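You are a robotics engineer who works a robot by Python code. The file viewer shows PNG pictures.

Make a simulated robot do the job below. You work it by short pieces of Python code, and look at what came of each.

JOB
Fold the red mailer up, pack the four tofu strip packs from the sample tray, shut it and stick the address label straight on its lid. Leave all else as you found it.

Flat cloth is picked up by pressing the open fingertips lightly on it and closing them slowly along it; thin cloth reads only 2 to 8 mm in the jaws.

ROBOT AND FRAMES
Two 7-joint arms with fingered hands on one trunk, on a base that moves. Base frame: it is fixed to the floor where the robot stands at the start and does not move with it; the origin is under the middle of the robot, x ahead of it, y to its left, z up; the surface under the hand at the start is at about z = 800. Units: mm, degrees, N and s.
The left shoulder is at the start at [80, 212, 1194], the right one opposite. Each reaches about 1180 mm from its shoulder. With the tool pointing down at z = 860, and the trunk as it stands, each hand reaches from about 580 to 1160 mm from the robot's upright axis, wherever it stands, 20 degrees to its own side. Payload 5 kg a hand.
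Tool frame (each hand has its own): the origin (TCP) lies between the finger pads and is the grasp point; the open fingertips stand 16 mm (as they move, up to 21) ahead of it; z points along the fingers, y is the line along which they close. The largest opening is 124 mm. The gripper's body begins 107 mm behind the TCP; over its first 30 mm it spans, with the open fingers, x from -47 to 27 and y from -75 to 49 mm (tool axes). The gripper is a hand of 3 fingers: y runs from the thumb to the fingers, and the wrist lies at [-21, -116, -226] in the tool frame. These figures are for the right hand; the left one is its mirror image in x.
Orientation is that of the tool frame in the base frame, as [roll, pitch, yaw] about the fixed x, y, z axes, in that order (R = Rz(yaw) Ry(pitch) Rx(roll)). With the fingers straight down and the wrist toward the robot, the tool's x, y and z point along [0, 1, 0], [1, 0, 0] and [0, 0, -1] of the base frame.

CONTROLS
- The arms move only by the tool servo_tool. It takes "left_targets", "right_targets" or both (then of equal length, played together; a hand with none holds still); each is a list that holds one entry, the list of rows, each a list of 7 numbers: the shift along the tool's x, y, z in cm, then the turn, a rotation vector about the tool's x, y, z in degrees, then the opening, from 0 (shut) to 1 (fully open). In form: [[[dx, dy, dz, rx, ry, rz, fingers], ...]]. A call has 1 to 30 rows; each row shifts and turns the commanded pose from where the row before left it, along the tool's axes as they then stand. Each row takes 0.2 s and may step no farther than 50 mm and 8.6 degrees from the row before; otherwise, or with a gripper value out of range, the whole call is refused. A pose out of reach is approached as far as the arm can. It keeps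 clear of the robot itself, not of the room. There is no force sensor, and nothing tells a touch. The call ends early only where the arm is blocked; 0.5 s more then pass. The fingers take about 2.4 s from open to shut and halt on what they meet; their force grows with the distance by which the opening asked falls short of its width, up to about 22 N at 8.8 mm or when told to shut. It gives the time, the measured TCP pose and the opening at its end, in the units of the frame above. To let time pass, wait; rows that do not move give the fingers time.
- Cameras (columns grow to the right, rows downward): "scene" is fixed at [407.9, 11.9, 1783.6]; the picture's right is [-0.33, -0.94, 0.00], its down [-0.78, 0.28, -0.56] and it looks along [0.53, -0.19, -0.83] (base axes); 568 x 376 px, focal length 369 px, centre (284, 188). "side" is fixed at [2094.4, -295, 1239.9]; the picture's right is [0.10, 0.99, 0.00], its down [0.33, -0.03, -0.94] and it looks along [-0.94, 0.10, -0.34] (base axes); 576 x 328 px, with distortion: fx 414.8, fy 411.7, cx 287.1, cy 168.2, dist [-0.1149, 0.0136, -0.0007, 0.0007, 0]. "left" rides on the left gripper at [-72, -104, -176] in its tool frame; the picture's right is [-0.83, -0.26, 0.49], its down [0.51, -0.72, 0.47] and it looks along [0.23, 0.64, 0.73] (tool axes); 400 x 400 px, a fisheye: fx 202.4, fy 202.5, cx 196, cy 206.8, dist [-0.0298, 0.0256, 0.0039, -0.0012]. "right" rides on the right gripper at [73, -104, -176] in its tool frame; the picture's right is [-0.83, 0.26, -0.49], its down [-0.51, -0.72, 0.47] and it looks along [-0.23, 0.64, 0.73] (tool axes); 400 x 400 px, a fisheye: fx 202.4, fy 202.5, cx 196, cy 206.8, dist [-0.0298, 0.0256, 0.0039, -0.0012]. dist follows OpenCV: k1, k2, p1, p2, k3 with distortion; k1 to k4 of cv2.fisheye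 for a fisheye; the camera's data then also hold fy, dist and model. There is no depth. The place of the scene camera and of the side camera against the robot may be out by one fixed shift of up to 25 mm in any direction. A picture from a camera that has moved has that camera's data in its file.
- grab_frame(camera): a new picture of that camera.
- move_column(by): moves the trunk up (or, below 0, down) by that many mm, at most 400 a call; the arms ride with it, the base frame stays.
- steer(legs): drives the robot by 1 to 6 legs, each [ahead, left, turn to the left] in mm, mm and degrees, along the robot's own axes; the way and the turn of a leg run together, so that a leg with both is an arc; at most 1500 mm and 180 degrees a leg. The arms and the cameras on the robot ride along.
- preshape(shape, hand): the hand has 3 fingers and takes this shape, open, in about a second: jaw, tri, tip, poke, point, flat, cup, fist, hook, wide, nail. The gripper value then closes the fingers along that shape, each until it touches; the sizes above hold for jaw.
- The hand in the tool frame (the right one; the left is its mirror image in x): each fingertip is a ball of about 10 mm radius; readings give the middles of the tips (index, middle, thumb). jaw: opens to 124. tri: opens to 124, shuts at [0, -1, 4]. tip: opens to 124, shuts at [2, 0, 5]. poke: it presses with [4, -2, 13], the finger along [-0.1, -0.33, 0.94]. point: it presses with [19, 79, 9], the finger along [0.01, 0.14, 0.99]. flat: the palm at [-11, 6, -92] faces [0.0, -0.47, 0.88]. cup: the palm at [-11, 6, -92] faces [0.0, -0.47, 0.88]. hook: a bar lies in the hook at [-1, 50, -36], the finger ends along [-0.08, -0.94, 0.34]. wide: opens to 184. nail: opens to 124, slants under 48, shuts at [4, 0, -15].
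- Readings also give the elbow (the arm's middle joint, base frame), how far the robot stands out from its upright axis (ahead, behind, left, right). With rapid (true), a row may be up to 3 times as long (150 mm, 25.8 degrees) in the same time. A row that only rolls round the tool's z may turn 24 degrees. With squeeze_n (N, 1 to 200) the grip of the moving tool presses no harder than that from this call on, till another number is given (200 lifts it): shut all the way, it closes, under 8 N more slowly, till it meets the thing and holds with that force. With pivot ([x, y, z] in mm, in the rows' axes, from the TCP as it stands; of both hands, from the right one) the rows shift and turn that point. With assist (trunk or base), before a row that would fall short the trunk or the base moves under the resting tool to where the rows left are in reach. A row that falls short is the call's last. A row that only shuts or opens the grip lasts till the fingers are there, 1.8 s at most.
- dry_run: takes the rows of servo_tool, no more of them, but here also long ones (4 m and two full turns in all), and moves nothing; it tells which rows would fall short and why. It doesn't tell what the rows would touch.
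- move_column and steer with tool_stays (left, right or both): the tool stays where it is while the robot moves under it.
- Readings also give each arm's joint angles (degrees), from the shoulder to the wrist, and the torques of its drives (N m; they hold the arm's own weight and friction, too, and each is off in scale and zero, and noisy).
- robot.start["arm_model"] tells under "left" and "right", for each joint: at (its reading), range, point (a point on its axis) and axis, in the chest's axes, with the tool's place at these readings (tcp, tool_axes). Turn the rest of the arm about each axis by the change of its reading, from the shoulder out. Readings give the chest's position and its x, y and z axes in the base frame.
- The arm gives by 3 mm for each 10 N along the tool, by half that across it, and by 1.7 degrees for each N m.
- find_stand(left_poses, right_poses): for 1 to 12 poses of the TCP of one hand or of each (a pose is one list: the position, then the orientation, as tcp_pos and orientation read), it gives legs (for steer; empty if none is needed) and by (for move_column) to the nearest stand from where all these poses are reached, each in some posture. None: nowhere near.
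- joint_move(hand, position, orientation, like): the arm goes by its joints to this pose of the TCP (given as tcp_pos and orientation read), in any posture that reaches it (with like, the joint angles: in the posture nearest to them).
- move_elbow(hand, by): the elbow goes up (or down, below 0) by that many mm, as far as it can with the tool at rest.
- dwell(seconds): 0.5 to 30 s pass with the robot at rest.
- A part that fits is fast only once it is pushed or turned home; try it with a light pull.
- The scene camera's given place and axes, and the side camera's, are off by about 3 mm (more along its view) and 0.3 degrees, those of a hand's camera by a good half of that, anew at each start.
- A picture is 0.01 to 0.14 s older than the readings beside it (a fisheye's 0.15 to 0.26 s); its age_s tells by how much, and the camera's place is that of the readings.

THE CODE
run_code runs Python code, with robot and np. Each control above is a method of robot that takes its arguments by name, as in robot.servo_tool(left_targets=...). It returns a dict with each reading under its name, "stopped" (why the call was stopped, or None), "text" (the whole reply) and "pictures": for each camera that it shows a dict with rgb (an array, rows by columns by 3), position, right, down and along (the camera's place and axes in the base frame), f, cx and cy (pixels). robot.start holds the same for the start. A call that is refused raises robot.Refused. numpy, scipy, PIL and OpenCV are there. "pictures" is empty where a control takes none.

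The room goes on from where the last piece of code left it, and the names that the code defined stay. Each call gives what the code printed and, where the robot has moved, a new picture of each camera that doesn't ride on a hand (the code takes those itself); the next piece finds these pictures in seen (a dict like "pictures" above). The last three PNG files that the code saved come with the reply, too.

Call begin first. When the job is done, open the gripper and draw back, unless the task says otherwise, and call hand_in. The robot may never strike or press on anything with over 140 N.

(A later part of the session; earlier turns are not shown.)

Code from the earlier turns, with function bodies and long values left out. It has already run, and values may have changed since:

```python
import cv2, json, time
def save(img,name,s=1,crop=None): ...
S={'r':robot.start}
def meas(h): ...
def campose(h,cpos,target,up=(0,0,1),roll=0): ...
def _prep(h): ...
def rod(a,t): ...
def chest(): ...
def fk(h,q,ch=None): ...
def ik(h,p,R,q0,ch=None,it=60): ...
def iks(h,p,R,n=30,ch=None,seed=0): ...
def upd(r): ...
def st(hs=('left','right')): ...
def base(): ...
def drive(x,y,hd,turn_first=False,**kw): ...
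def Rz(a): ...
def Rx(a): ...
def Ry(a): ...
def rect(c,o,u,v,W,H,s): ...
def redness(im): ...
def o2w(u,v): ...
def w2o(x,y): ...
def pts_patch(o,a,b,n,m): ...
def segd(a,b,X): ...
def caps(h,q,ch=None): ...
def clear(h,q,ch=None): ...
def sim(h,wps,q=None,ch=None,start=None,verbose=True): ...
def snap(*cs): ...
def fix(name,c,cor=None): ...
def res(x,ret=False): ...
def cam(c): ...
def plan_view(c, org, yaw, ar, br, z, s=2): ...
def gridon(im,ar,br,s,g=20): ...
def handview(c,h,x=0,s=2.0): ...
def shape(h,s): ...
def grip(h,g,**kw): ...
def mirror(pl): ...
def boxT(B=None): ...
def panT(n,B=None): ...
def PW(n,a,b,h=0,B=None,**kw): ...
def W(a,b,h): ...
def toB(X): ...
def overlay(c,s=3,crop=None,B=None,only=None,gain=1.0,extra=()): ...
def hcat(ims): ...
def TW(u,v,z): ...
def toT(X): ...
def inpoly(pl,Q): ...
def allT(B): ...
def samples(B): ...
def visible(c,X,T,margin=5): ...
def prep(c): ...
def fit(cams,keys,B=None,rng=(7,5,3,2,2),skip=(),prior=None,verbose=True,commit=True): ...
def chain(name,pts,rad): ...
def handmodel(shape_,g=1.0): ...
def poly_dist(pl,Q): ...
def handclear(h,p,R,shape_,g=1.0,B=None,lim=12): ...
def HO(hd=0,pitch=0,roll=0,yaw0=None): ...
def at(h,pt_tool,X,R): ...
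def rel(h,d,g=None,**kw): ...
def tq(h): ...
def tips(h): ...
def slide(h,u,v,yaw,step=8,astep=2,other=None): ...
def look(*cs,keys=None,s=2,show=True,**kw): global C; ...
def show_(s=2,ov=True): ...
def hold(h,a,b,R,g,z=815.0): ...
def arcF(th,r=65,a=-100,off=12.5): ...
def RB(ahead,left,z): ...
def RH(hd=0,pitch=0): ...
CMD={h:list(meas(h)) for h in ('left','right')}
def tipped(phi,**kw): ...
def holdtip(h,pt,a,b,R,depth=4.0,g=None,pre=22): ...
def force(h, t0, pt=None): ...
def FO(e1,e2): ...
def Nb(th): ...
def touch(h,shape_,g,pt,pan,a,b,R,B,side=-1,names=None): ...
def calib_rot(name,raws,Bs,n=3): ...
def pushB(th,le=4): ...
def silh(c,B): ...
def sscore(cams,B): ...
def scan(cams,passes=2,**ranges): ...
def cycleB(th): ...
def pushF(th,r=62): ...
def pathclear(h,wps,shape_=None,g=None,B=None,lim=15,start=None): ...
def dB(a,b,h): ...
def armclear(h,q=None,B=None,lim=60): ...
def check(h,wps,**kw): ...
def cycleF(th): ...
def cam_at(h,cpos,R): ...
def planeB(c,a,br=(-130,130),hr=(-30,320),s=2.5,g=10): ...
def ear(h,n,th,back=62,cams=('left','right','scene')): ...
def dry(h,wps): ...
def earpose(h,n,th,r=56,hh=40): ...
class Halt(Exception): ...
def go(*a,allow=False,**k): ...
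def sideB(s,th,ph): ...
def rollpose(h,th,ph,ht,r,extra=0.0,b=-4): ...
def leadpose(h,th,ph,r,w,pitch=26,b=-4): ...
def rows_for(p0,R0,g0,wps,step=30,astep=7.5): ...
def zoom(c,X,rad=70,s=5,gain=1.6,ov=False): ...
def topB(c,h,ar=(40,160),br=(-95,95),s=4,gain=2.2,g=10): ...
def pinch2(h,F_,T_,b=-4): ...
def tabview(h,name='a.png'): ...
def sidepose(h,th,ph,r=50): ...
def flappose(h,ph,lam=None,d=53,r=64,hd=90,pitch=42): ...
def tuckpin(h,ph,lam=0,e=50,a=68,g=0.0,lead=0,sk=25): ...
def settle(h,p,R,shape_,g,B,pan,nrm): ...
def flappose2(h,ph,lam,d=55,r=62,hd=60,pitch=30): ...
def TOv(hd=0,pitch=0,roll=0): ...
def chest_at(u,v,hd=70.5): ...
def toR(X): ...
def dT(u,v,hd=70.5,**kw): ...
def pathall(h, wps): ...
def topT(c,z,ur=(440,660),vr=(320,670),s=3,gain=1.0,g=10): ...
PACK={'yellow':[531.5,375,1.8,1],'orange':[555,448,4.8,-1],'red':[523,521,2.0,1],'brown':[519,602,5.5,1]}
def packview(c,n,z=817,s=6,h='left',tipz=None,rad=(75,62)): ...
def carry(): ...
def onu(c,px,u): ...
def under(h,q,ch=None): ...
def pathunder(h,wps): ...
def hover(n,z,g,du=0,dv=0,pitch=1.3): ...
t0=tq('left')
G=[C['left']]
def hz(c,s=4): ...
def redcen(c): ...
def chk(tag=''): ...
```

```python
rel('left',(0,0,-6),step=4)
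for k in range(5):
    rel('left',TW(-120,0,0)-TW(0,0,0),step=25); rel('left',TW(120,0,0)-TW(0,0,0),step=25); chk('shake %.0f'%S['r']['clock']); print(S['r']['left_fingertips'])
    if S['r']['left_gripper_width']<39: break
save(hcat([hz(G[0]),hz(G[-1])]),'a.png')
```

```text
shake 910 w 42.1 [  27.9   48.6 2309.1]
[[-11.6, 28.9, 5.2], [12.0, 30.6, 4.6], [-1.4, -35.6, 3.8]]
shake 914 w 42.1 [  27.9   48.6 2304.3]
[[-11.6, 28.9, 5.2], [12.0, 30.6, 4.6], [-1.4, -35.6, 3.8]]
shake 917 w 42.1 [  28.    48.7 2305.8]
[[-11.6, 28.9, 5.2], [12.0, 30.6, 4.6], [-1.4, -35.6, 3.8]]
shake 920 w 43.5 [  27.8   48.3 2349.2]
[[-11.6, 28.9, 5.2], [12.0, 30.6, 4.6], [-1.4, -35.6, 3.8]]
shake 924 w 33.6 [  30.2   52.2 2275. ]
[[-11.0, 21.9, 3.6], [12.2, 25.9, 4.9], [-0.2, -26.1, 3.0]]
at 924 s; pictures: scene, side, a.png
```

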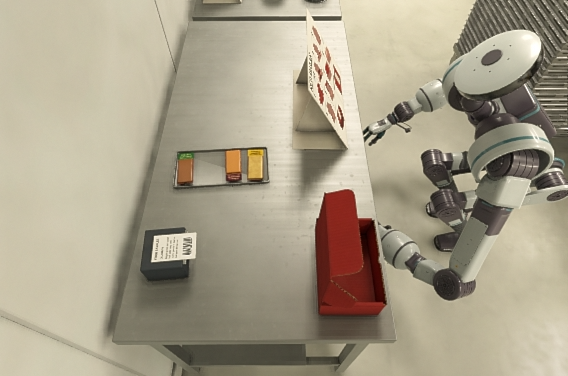

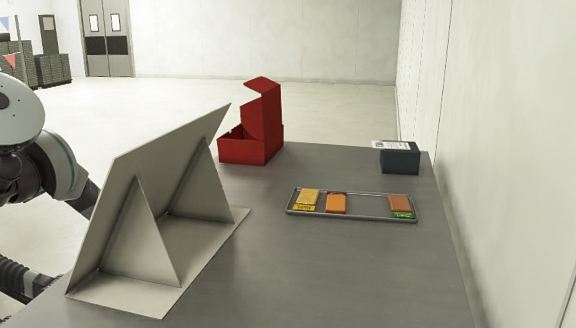

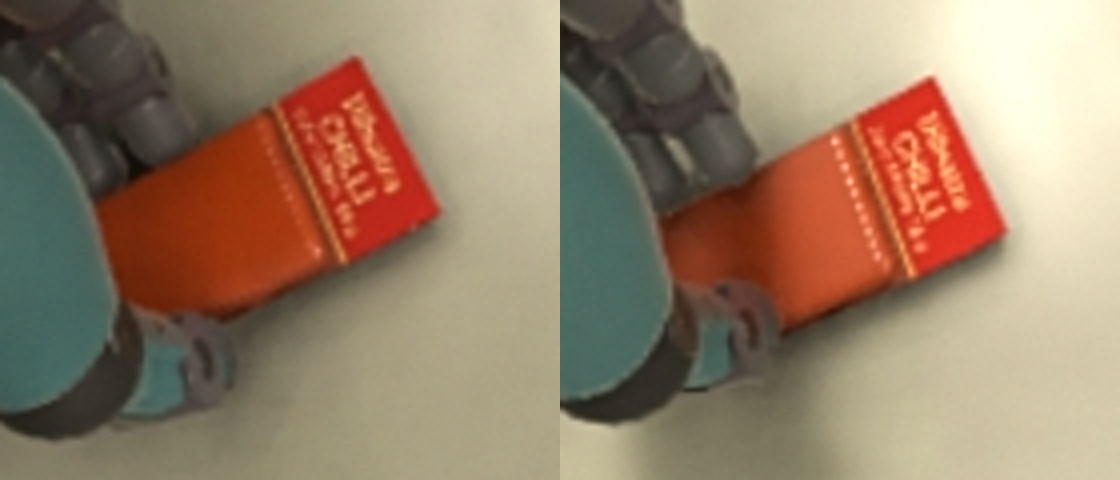

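```python
grip('left',58/124); rel('left',(0,0,18),step=6); look('left',show=False)
p=toT(meas('left')[0]); PACK['red']=[p[0]+1,p[1]+1,-74.2,1]; print(p)
save(packview(C['left'],'red',z=11,rad=(60,80),s=5),'a.png')
```

```text
[ 726.7 -113.6   41.6]
at 927 s; pictures: scene, side, a.png
```

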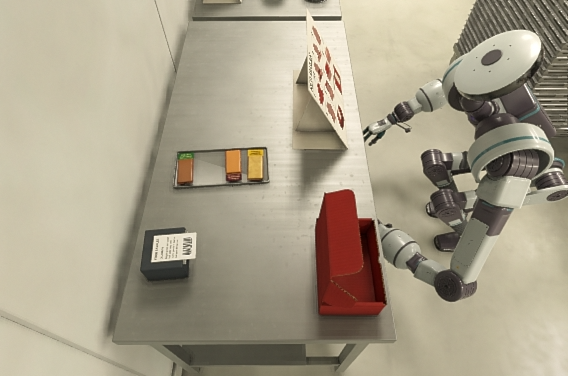

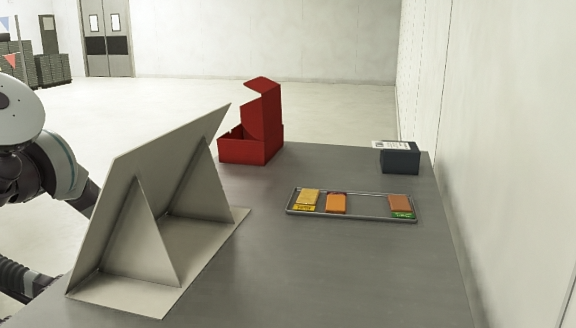

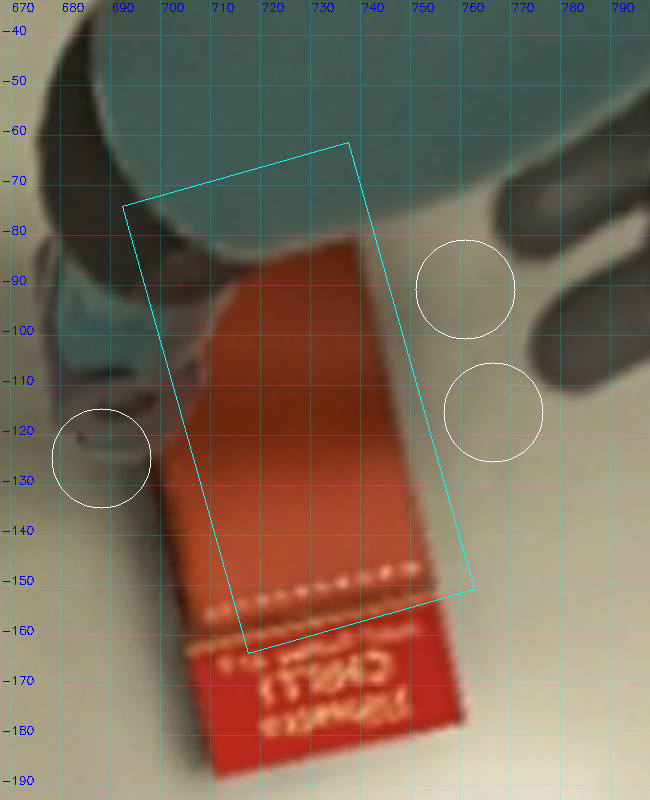

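```python
PACK['red']=[720.7,-110.8,-76.3,1]
def down(zstart,zmin,Fmax=9,h='left',stp=1.5):
    upd(robot.dwell(seconds=0.5)); t0=tq(h)
    while CMD[h][0][2]-stp>=zmin-0.01:
        rel(h,(0,0,-stp)); F=force(h,t0)
        if F[2]<-Fmax: break
    print('cmd %.1f meas %.1f'%(CMD[h][0][2],meas(h)[0][2]),'F',F,'tips',np.round(tips(h)[:,2],1),S['r'][h+'_gripper_width'])
go(left=[hover('red',36,55/124),hover('red',20,55/124)],step=6); down(20,11)
print(grip('left',0,squeeze_n=11)); rel('left',(0,0,14),step=5); t1=S['r']['clock']; chk('lifted')
w=[(RB(690,165,27),TOv(0,1.3))]; pathunder('left',w)
dT(335,-660); dT(335,-880)
w=[(TW(170,-190,27),TOv(0,1.3))]; go(left=w,step=25,astep=6); chk('there'); 
rel('left',(0,0,-10),step=4); print(grip('left',56/124), S['r']['clock']-t1); rel('left',(0,0,22),step=8); look('left',show=False)
p=toT(meas('left')[0]); PACK['red']=[168,-190,0,1]; print(p); save(packview(C['left'],'red',z=11),'a.png')
```

```text
left at [1124.8 -672.2   19.8] err [ 0.7  1.9 -0.2] ang 0.4 w 55.1 q [ 62.  37. -68.  94.  52. -32. -34.]
cmd 15.5 meas 16.4 F [ 4.   1.4 -9. ] tips [12.8 12.  13.1] 55.0
45.9
lifted w 16.3 [  30.6   50.6 2192.4]
left {'top': (352, 'upper'), 'shelf': (95, 'fing'), 'leg': (338, 'fore2'), 'floor': (94, 'hand')} [ 42.  14. -18.  89.  -4. -44.  26.] | every row is in reach
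base [ 335. -661.] 70.5 []
base [ 335. -880.] 70.2 []
left at [ 577.5 -564.    27.2] err [-1.3 -1.1  0.2] ang 0.1 w 0.0 q [ 42.  13. -17.  89.  -4. -44.  24.]
code160:9: RuntimeWarning: invalid value encountered in scalar divide
  im=c['rgb'][190:310,205:300].astype(float); m=np.clip((im[...,0]-1.8*im[...,1])/20,0,1); yy,xx=np.mgrid[:m.shape[0],:m.shape[1]]; return np.round([(m*xx).sum()/m.sum(),(m*yy).sum()/m.sum(),m.sum()],2)
there w 0.0 [nan nan  0.]
55.6 12.699999999999932
[ 169.9 -189.6   38. ]
at 947 s; pictures: scene, side, a.png
```

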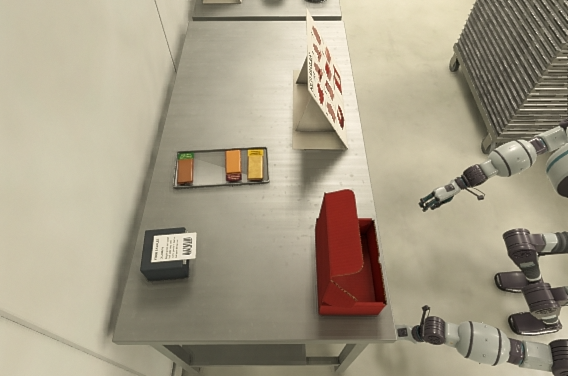

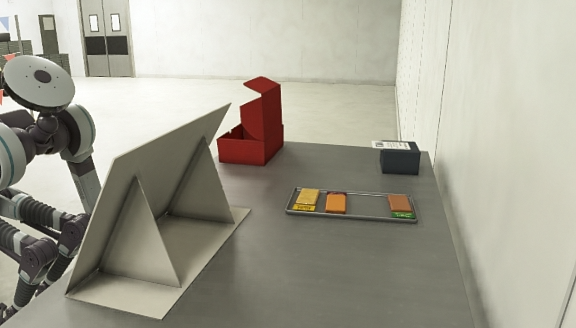

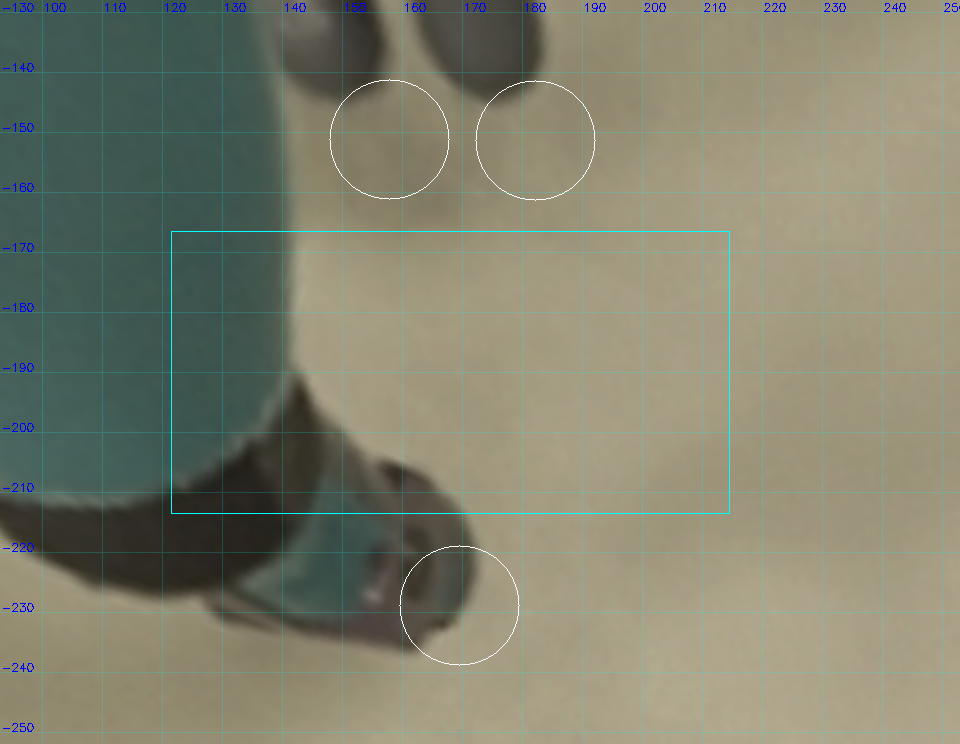

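```python
rel('left',(0,0,40),step=15); dT(350,-690); dT(747,-690)
w=[(TW(700,-130,70),TOv(-76.3,1.3)),hover('red',42,57/124)]; pathunder('left',w); go(left=w,step=25,astep=6)
look('left',show=False); save(packview(C['left'],'red',z=11,rad=(60,80),s=5),'a.png')
```

```text
base [ 355. -690.] 70.4 []
base [ 740. -689.] 70.5 []
left {'top': (403, 'fore2'), 'shelf': (143, 'fing'), 'leg': (153, 'fing'), 'floor': (109, 'hand')} [ 16.  51.  -7.  88.  41. -14.  11.] | every row is in reach
left at [ 579.3 -562.8   41.2] err [ 0.5  0.1 -0.8] ang 0.4 w 55.8 q [ 16.  51.  -7.  88.  43. -14.   9.]
at 963 s; pictures: scene, side, a.png
```

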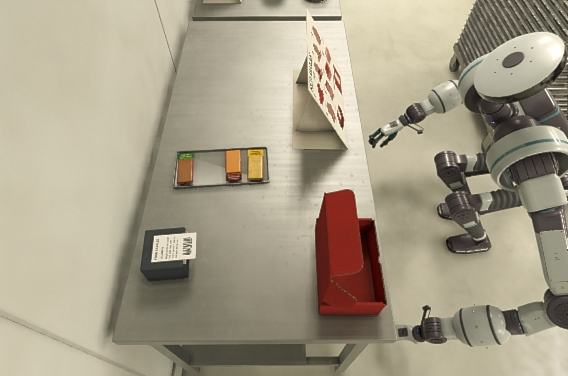

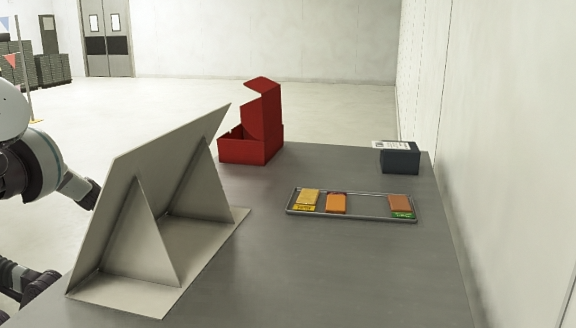

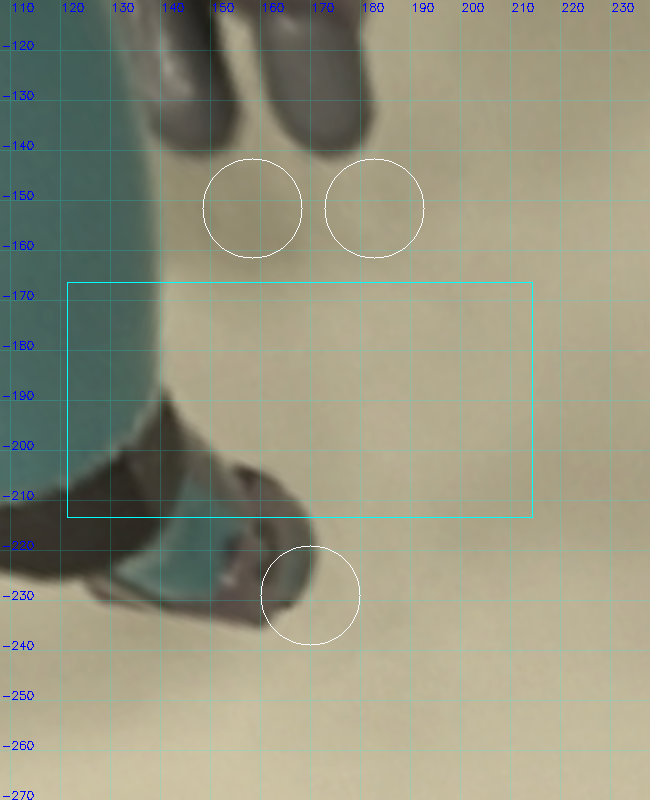

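```python
PACK['red']=[720.7,-110.8,-76.3,1]
w=[(TW(690,-130,75),TOv(-76.3,1.3)),hover('red',42,57/124)]; pathunder('left',w); go(left=w,step=25,astep=6)
look('left',show=False); save(packview(C['left'],'red',z=11,rad=(60,80),s=5),'a.png')
```

```text
left {'top': (394, 'upper'), 'shelf': (261, 'hand'), 'leg': (172, 'fing'), 'floor': (109, 'hand')} [ 64.  34. -63.  91.  56. -38. -39.] | every row is in reach
left at [1122.8 -674.4   39. ] err [-1.3 -0.3 -3. ] ang 0.4 w 55.8 q [ 64.  34. -62.  91.  55. -38. -39.]
at 969 s; pictures: scene, side, a.png
```

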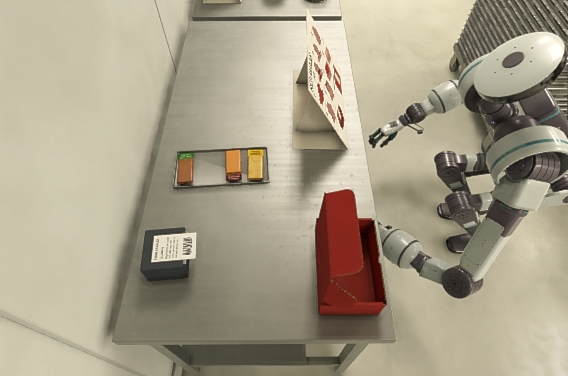

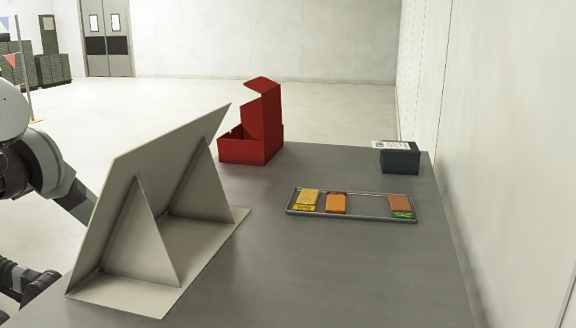

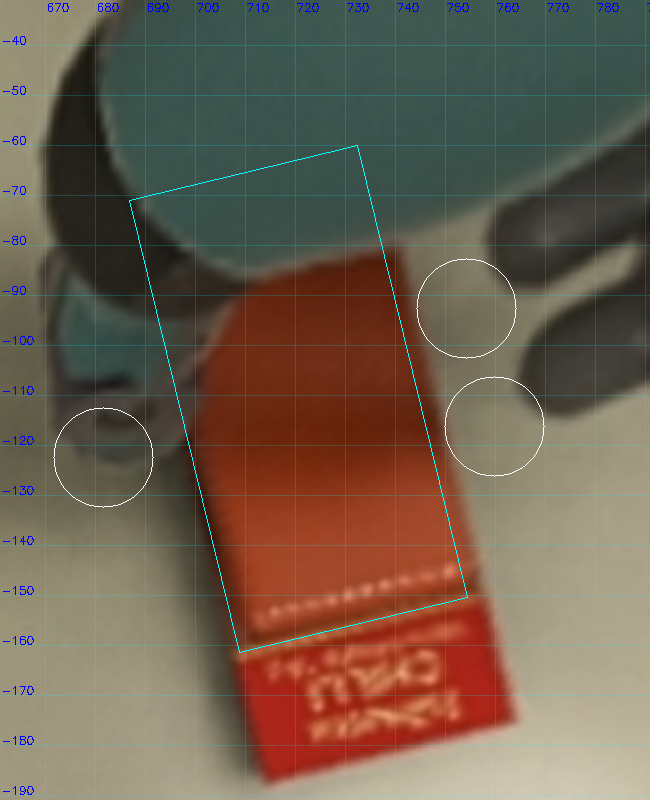

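```python
PACK['red']=[723.2,-110.3,-76.0,1]
def rep(tag,h='left',t0=None): print(tag,'cmd %.1f meas %.1f'%(CMD[h][0][2],meas(h)[0][2]),'F',None if t0 is None else force(h,t0),'tips',np.round(tips(h)[:,2],1),'w',S['r'][h+'_gripper_width'])
def seat(zmin,extra=4,sq=12,h='left'):
    upd(robot.dwell(seconds=0.5)); t0=tq(h); off=meas(h)[0][2]-CMD[h][0][2]
    while CMD[h][0][2]-2>=zmin-0.01:
        rel(h,(0,0,-2)); F=force(h,t0)
        if F[2]<-8 and meas(h)[0][2]-CMD[h][0][2]>2.5: break
    rep('floor',h,t0); grip(h,0,squeeze_n=8); upd(robot.dwell(seconds=0.5)); rep('closed',h,t0)
    rel(h,(0,0,-extra),step=2); rep('pressed',h,t0); grip(h,0,squeeze_n=sq); rep('squeezed',h,t0); return t0
go(left=[hover('red',34,54/124),hover('red',21,54/124)],step=6); t0=seat(9)
chk('seated'); rel('left',(0,0,7+7),step=3); t1=S['r']['clock']; rep('lifted'); chk('lifted')
save(hcat([hz(G[0]),hz(G[-2]),hz(G[-1])]),'a.png')
```

```text
left at [1125.8 -675.2   21.9] err [-0.9 -0.7  0.9] ang 0.1 w 55.8 q [ 64.  32. -62.  88.  57. -36. -41.]
floor cmd 11.0 meas 16.8 F [  3.9   1.2 -10.8] tips [13.1 13.5 13.3] w 55.9
closed cmd 11.0 meas 16.6 F [  6.5   0.7 -10.9] tips [11.7 12.8 12.6] w 44.7
pressed cmd 7.0 meas 15.7 F [  8.5   3.2 -20.6] tips [11.1 11.9 12.3] w 45.3
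squeezed cmd 7.0 meas 15.6 F [  8.7   2.3 -20.8] tips [11.2 12.3 12.3] w 44.0
seated w 43.9 [  28.    49.3 2372.4]
lifted cmd 21.0 meas 21.9 F None tips [18.  17.6 17.4] w 42.5
lifted w 42.2 [  27.9   49.2 2337.8]
at 979 s; pictures: scene, side, a.png
```

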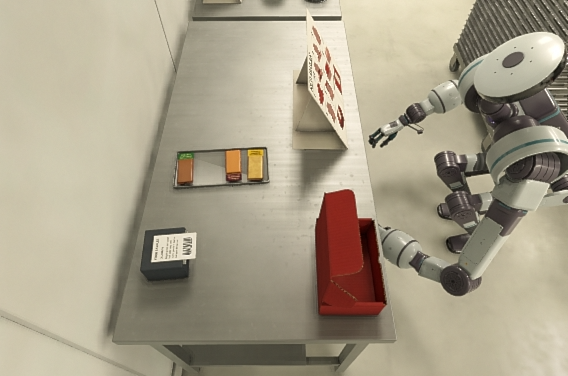

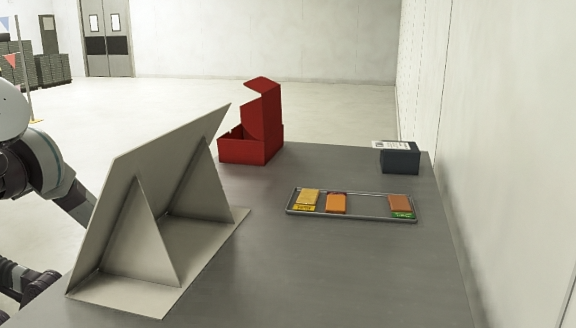

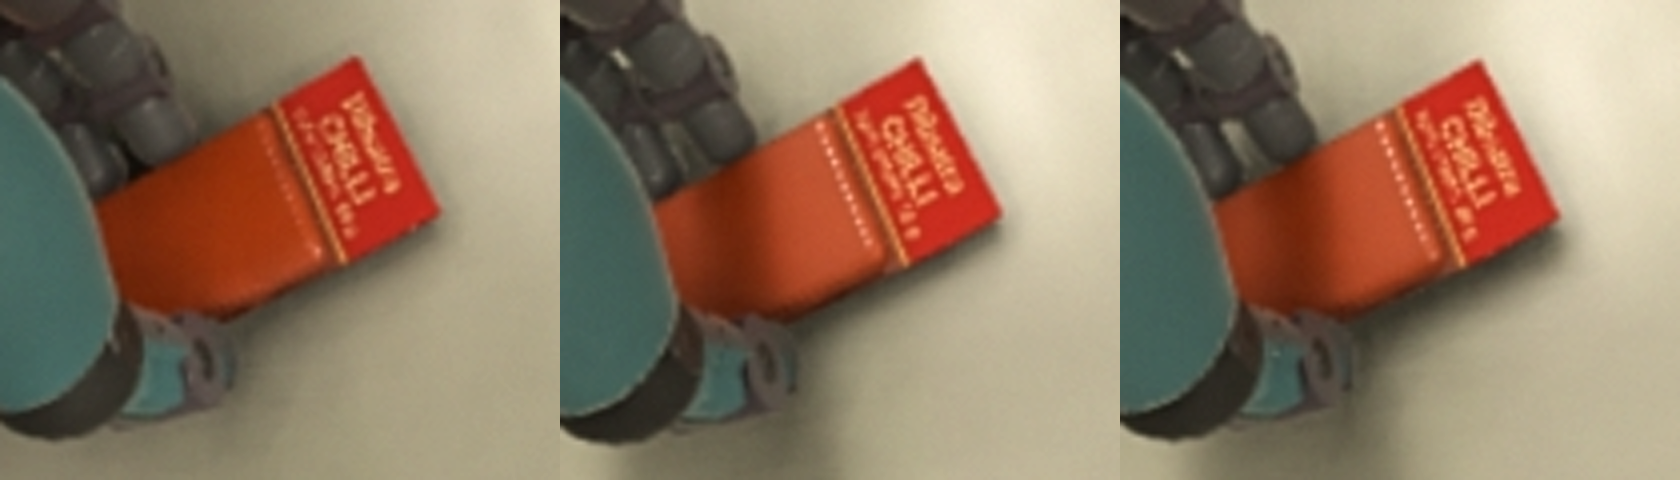

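```python
def held(tag=''):
    w_=S['r']['left_gripper_width']; print(tag,'t+%.0f'%(S['r']['clock']-t1),'w',w_)
    if w_<39: raise Halt('lost')
rel('left',(0,0,3)); dT(335,-690); held(); dT(335,-880); held()
go(left=[(TW(170,-190,24),TOv(0,1.3))],step=25,astep=6); held()
for k in range(12):
    rel('left',TW(-60,0,0)-TW(0,0,0),step=25); rel('left',TW(60,0,0)-TW(0,0,0),step=25); upd(robot.dwell(seconds=2)); held()
```

```text
base [ 337. -689.] 70.4 []
 t+5 w 41.9
base [ 336. -883.] 70.5 []
 t+7 w 42.3
left at [ 578.1 -562.9   24.6] err [-0.7 -0.   0.6] ang 0.3 w 42.2 q [ 42.  12. -16.  89.  -4. -44.  23.]
 t+10 w 42.2
 t+15 w 41.6
 t+19 w 42.3
 t+23 w 42.9
 t+27 w 42.3
 t+31 w 32.5
Traceback (most recent call last):
  File "code168", line 7, in <module>
    rel('left',TW(-60,0,0)-TW(0,0,0),step=25); rel('left',TW(60,0,0)-TW(0,0,0),step=25); upd(robot.dwell(seconds=2)); held()
                                                                                                                      ~~~~^^
  File "code168", line 3, in held
    if w_<39: raise Halt('lost')
              ^^^^^^^^^^^^^^^^^^
Halt: lost
at 1009 s; pictures: scene, side
```

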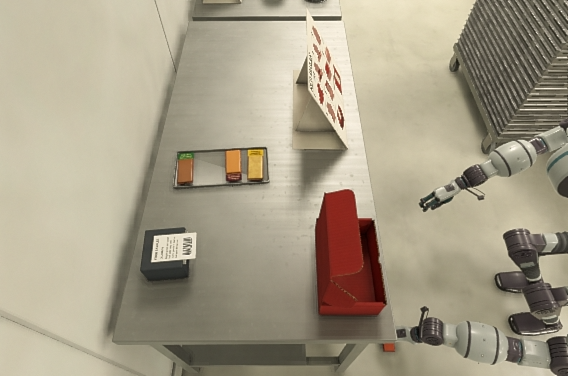

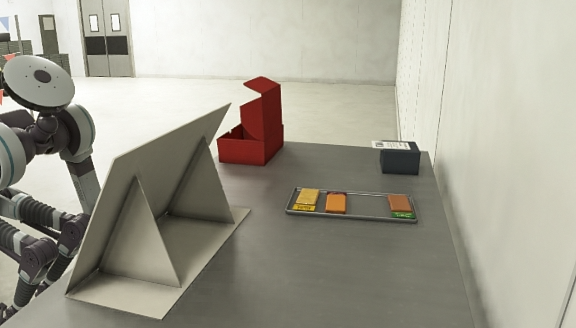

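```python
grip('left',57/124); rel('left',(0,0,18),step=6); look('left',show=False)
PACK['red']=[140,-190,0,1]; print(toT(meas('left')[0]))
save(packview(C['left'],'red',z=11,rad=(110,62),s=5),'a.png')
save(cv2.resize(C['left']['rgb'],None,fx=2,fy=2),'b.png')
Rp=HO(0,1.3)
def placepath(hb,a=-12):  # hb: height of what the pack will lie on
    return [(W(a,-120,125),Rp),(W(a,-17,108),Rp),(W(a,-13,hb+45),Rp),(W(a,-11,hb+18),Rp)]
for g_ in (44,52): print(pathclear('left',placepath(0)[1:],'tri',g_/124,start=placepath(0)[0]))
print(pathclear('left',placepath(36)[1:],'tri',52/124,start=placepath(0)[0]))
```

```text
[ 169.9 -189.1   42.5]
{'lid': (10.8, 'mid', 0), 'tuck': (11.0, 'palm', 0), 'F': (5.5, 'thumb', 2), 'B': (9.8, 'mid', 2), 'base': (3.7, 'indexT', 2), 'TABLE': (5.9, 'indexT', 2)}
{'lid': (7.8, 'mid', 0), 'tuck': (11.0, 'palm', 0), 'F': (3.3, 'thumb', 2), 'B': (6.9, 'mid', 2), 'base': (3.8, 'midT', 2), 'TABLE': (6.0, 'midT', 2)}
{'lid': (5.6, 'mid', 2), 'tuck': (11.0, 'palm', 0), 'F': (11.0, 'thumb', 2), 'B': (14.7, 'mid', 2)}
at 1014 s; pictures: scene, side, a.png, b.png
```

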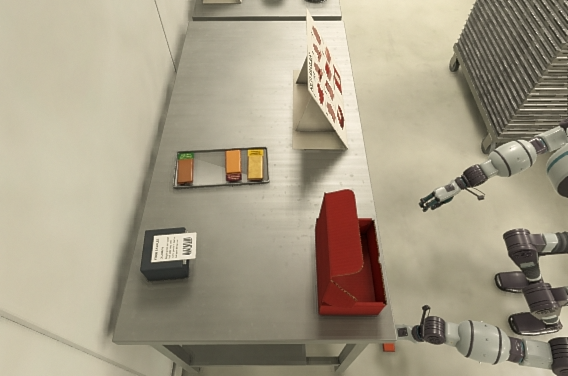

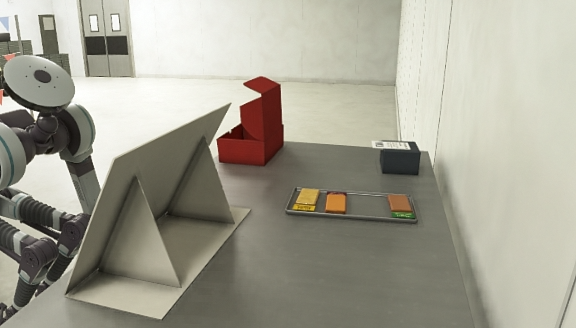

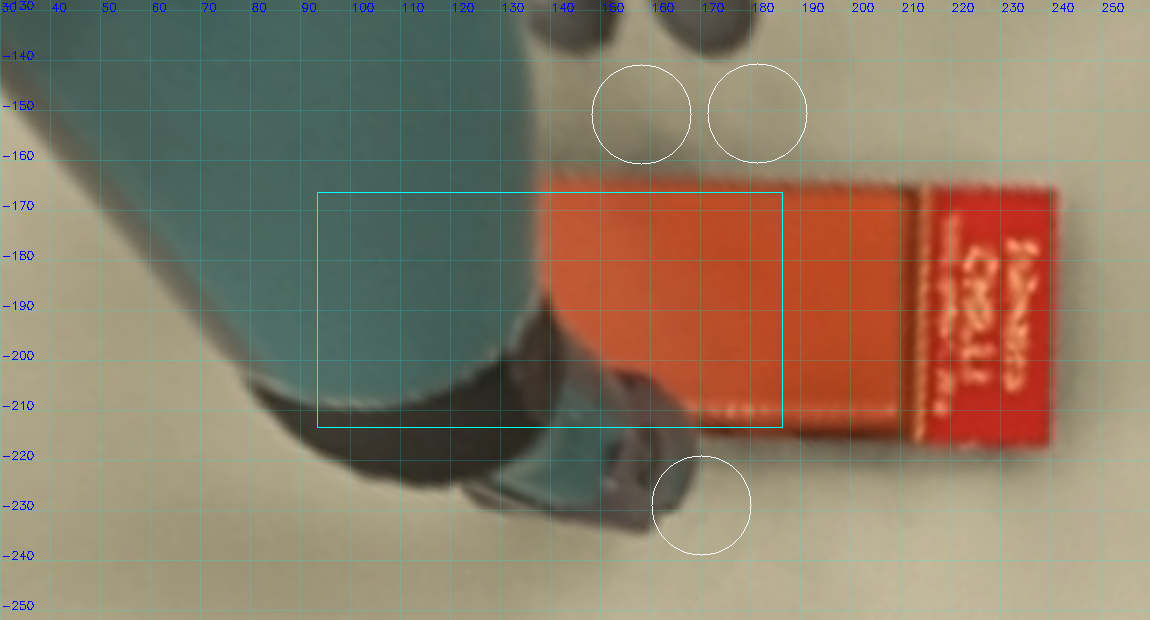

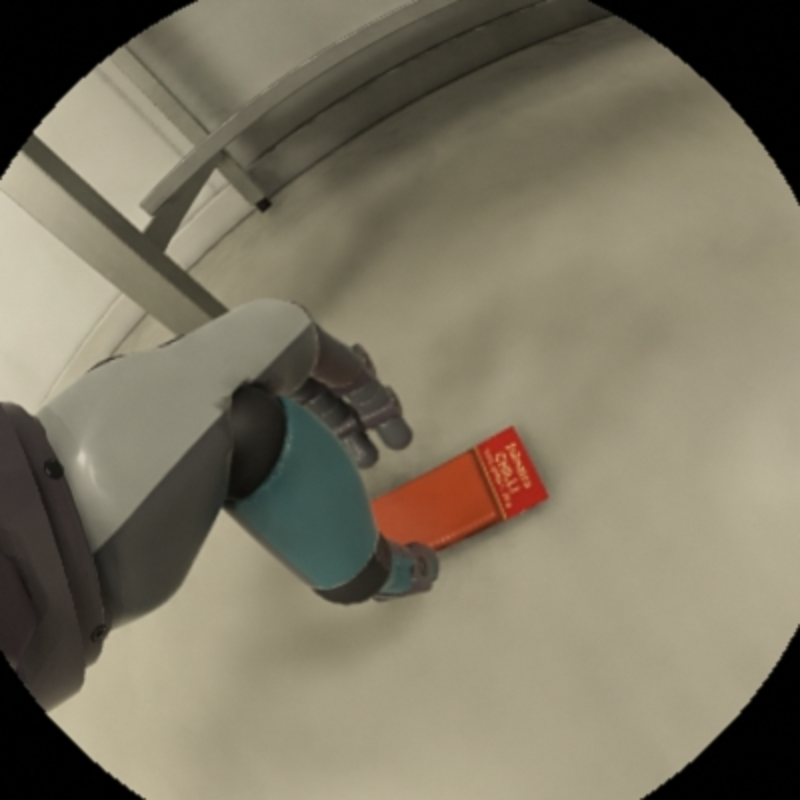

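```python
PACK['red']=[165,-187.7,-1.7,1]
tA=S['r']['clock']
w=[(TW(170,-190,575),Rp)]; print(dry('left',w)); go(left=w,step=40); print(S['r']['clock']-tA)
r=upd(robot.move_column(by=360)); print(S['r']['clock']-tA, toT(meas('left')[0]),[l for l in r['text'].split('\n') if 'short' in l]); st()
w=placepath(0); check('left',w[:2]); go(left=w[:1],step=30); print(S['r']['clock']-tA)
look('left','scene','side',keys=['x','y','yaw','lid'],show=False); print(dry('left',w[1:]))
go(left=(TW(170,-190,935),Rp),step=35); r=upd(robot.move_column(by=-360)); st()
go(left=[(TW(167,-188,100),TOv(-1.7,1.3))],step=40); go(left=[hover('red',42,56/124)],step=15)
look('left',show=False); save(packview(C['left'],'red',z=11),'a.png')
```

```text
every row is in reach
left at [ 575.2 -565.7  575.7] err [-3.6 -2.8  0.7] ang 0.2 w 56.9 q [  75.   27.  -19.  138.   23. -115.   35.]
3.7000000000000455
8.5 [ 170.  -192.5  932.8] []
left [ 577.9 -565.2  932.8] [178.6  -0.1 160.5] w 56.9 tri q [  62.3   23.1  -18.6  125.3   20.6 -109.6   29.7] el [ 252.1 -817.1  828.7]
right [1029.4 -972.7  590.6] [159.9   0.3 175.8] w 36.4 jaw q [-13.3  48.6   5.  118.1  25.8 -13.2  15.3] el [ 1007.7 -1563.    938.6]
left box: {'lid': (7.4, 'mid', 1), 'tuck': (11.0, 'palm', 1)} | arm: {} | room: {} ik 0.000 | every row is in reach
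left at [ 639.8 -388.5  930.3] err [-2.1  0.3  1.8] ang 0.2 w 56.9 q [ 76.  18. -22.  95.  19. -95.  22.]
10.400000000000091
fit x=694.5(0.3) y=-279.5(0.2) yaw=-19.3(0.1) lid=4.8(0.1) n 1607 med 0.51 | T [184.4 115.8 803.5]
every row is in reach
left at [ 580.  -562.9  935.1] err [ 1.2 -0.   0.1] ang 0.3 w 56.9 q [  62.   22.  -19.  125.   20. -109.   29.]
left [ 579.1 -563.2  576.4] [178.9   0.  160.5] w 56.9 tri q [  75.1   26.4  -19.   137.1   23.1 -115.4   35.5] el [ 246.4 -757.7  461.2]
right [1029.  -972.8  231.2] [159.9   0.2 175.9] w 36.4 jaw q [-10.   45.4  10.8 122.   21.2  -6.9  16.2] el [ 1000.2 -1540.4   625.3]
left at [ 578.7 -559.6   99. ] err [ 2.1  0.4 -1. ] ang 0.1 w 56.9 q [ 47.  26. -30. 100.  -0. -53.  38.]
left at [ 578.3 -556.    41.7] err [ 1.6  3.8 -0.3] ang 0.1 w 56.8 q [ 47.  24. -31.  91.  -3. -46.  39.]
at 1036 s; pictures: scene, side, a.png
```

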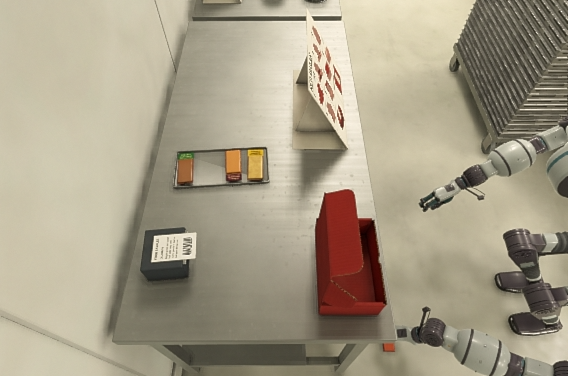

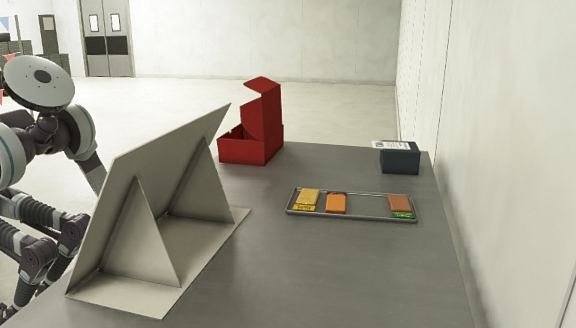

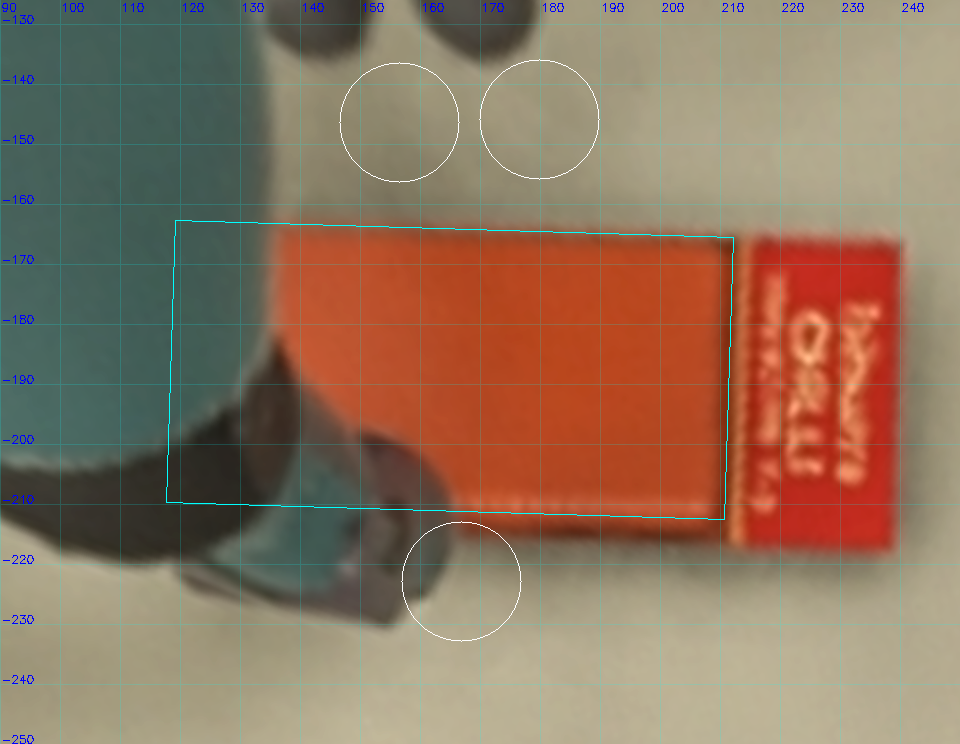

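```python
PACK['red']=[164,-188.3,-1.7,1]
go(left=[hover('red',34,55/124)],step=6); go(left=[hover('red',21,55/124)],step=5); t0=seat(9)
rel('left',(0,0,15),step=4); t1=S['r']['clock']; upd(robot.dwell(seconds=1.5)); rel('left',(0,0,6),step=6); held('test')
if S['r']['left_gripper_width']<41.3: raise Halt('doubtful grip')
go(left=[(TW(170,-190,60),Rp),(TW(170,-190,500),Rp)],step=38,quiet=True); held('up')
r=upd(robot.move_column(by=360)); held('column')
w=placepath(0)
go(left=[(TW(171,-150,925),Rp),w[0],w[1]],step=26,quiet=True); held('over')
go(left=w[2:],step=13); held('down'); print(toB(meas('left')[0]))
rel('left',(0,0,816.5+2-meas('left')[0][2]),step=3); rep('set')
print(grip('left',51/124,squeeze_n=200))
look('left','scene','side',show=False); show_(ov=False)
```

```text
left at [ 574.6 -561.5   34.2] err [-1.  -1.5  0.2] ang 0.2 w 56.0 q [ 47.  24. -31.  90.  -3. -45.  39.]
left at [ 576.  -561.5   21.8] err [ 0.4 -1.5  0.8] ang 0.5 w 56.0 q [ 47.  23. -31.  88.  -3. -43.  39.]
floor cmd 13.0 meas 16.8 F [  1.9   5.3 -12.2] tips [13.1 13.7 12.3] w 56.0
closed cmd 13.0 meas 16.7 F [ 2.1  6.3 -8.9] tips [12.3 11.6 13.2] w 44.8
pressed cmd 9.0 meas 16.4 F [  3.6   9.  -18. ] tips [11.9 11.2 13. ] w 44.8
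squeezed cmd 9.0 meas 16.3 F [  3.1   6.1 -14.6] tips [12.2 12.3 13.1] w 44.7
test t+2 w 43.6
up t+5 w 43.7
column t+10 w 42.2
over t+14 w 32.8
Traceback (most recent call last):
  File "code171", line 8, in <module>
    go(left=[(TW(171,-150,925),Rp),w[0],w[1]],step=26,quiet=True); held('over')
                                                                   ~~~~^^^^^^^^
  File "code168", line 3, in held
    if w_<39: raise Halt('lost')
              ^^^^^^^^^^^^^^^^^^
Halt: lost
at 1058 s; pictures: scene, side
```

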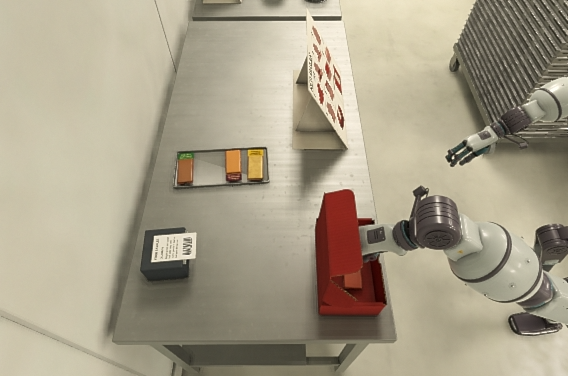

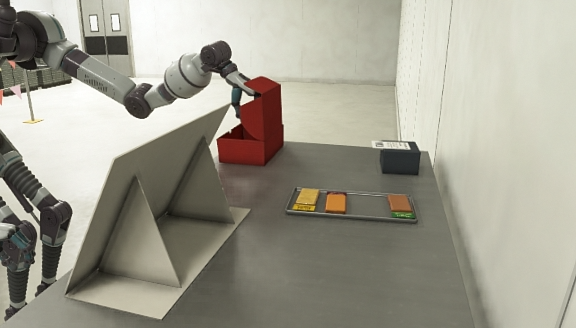

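```python
grip('left',45/124,squeeze_n=200)
look('left','scene','side',keys=['x','y','yaw','lid'],show=False); CA=C['left']
go(left=(W(-60,-70,125),HO(0,0)),step=15)
look('left','scene','side',keys=['x','y','yaw','lid'],show=False)
save(hcat([overlay(CA,2,only=[]),overlay(C['left'],2,only=[])]),'a.png'); save(hcat([topB(c,11,(-120,120),(-90,90),3.4,1.5) for c in (CA,C['left'])]),'b.png')
```

```text
fit x=692.1(0.2) y=-279.8(0.2) yaw=-19.9(0.1) lid=4.0(0.1) n 1566 med 0.49 | T [182.2 114.6 803.5]
left at [ 610.9 -326.8  929.4] err [-0.9 -1.6  0.9] ang 0.5 w 42.1 q [ 80.  18. -19.  85.  21. -91.  16.]
fit x=692.8(0.2) y=-279.3(0.2) yaw=-19.6(0.1) lid=4.4(0.1) n 1613 med 0.50 | T [182.8 115.4 803.5]
at 1063 s; pictures: scene, side, a.png, b.png
```

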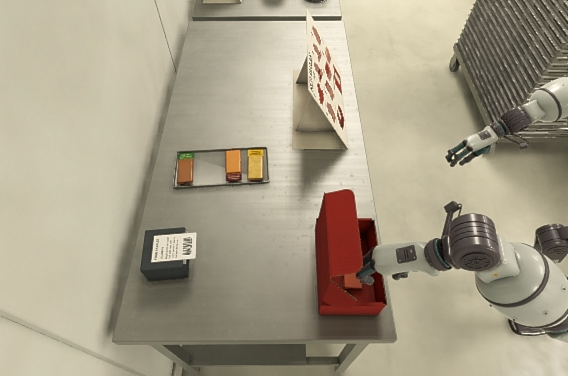

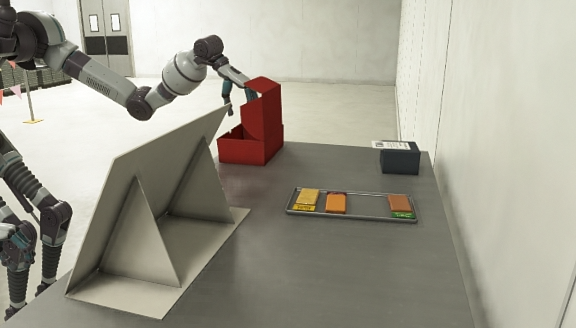

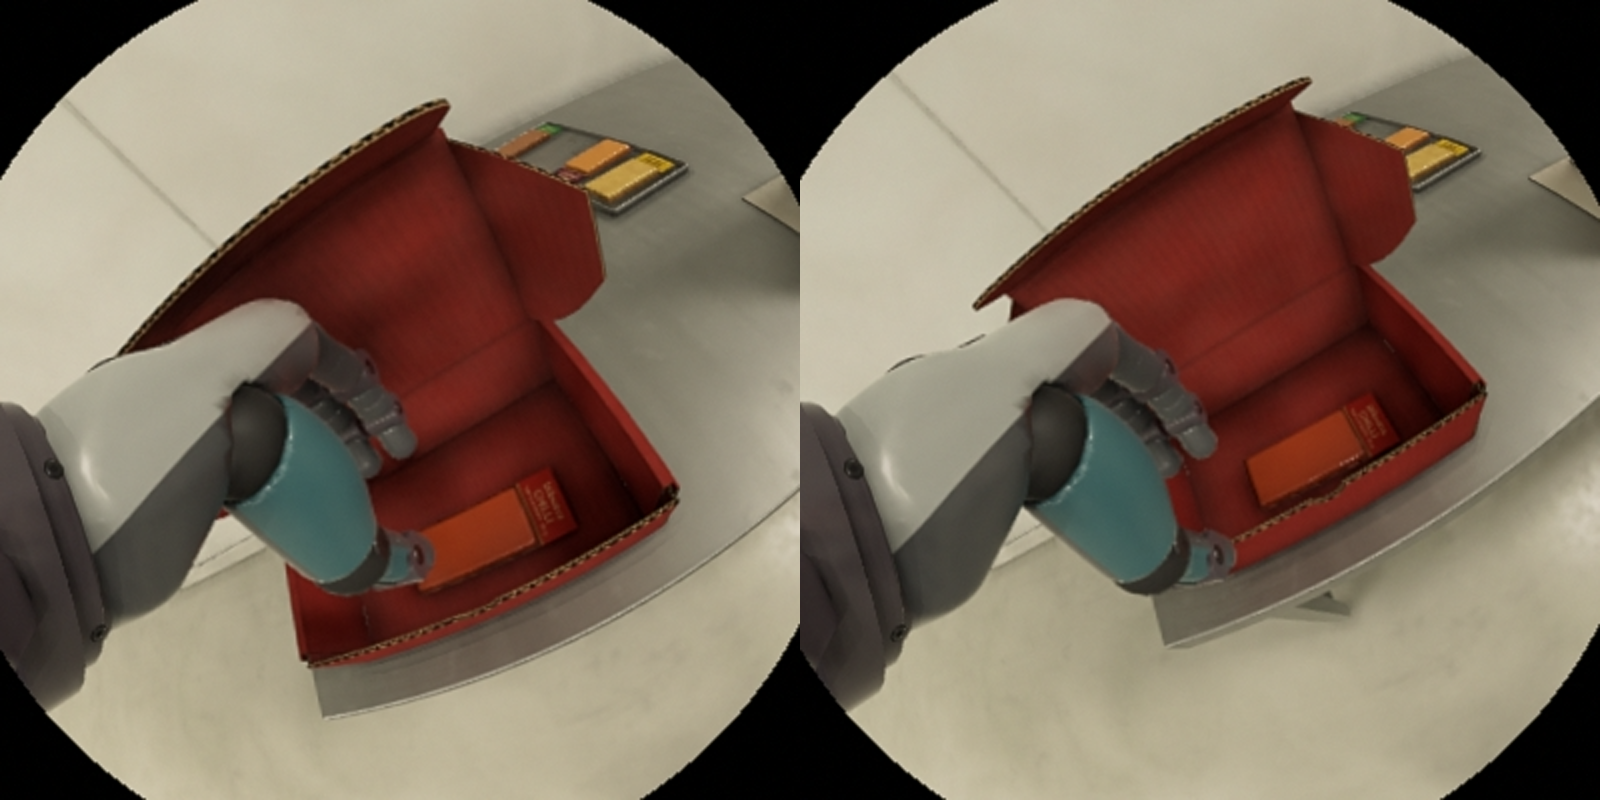

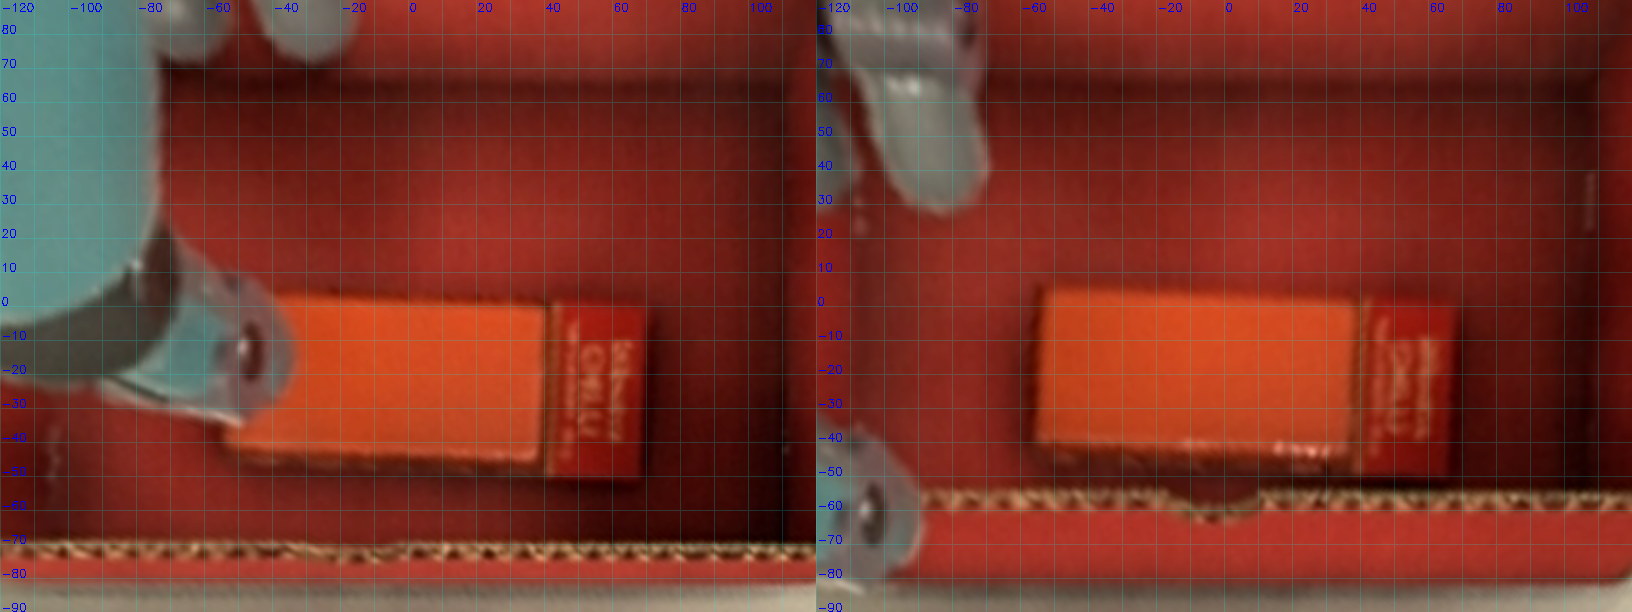

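```python
print(S['r']['trunk travel left (down, up)'])
wr=[(RB(220,-400,500),RH(20,-15))]; print(dry('right',wr)); go(right=wr,step=35)
go(left=[(W(-20,-230,140),HO(0,0))],step=25); print(toR(meas('left')[0]))
r=upd(robot.move_elbow(hand='left',by=300)); r=upd(robot.move_elbow(hand='left',by=160)); st(); print(np.round(toR(S['r']['left_elbow'])),np.round(toR(S['r']['right_elbow'])),S['r']['stands out'])
```

```text
[-387.0, 176.0]
every row is in reach
right at [  956.  -1193.9   499.3] err [ 1.4 -1.1 -0.7] ang 0.4 w 36.4 q [-28.  56.   0. 122.  25. -34.  17.]
left at [ 595.6 -488.8  943.8] err [-1.1  0.4  0.3] ang 0.4 w 42.1 q [  69.   20.  -18.  113.   20. -106.   24.]
[765.7 171.5 943.8]
left [ 596.8 -487.6  944.4] [179.9  -0.2 160. ] w 42.1 tri q [ 144.2   46.1 -123.6  112.4   60.8  -55.4   77.7] el [ 137.1 -704.4 1319.7]
right [  955.9 -1193.4   499.5] [-165.    -0.2 -179. ] w 36.4 jaw q [-27.3  56.2  -0.2 121.8  24.8 -34.4  17.1] el [ 1037.2 -1590.   1021.5]
[ 411.  533. 1320.] [-128. -609. 1022.] [846.0, 274.0, 629.0, 705.0]
at 1072 s; pictures: scene, side
```

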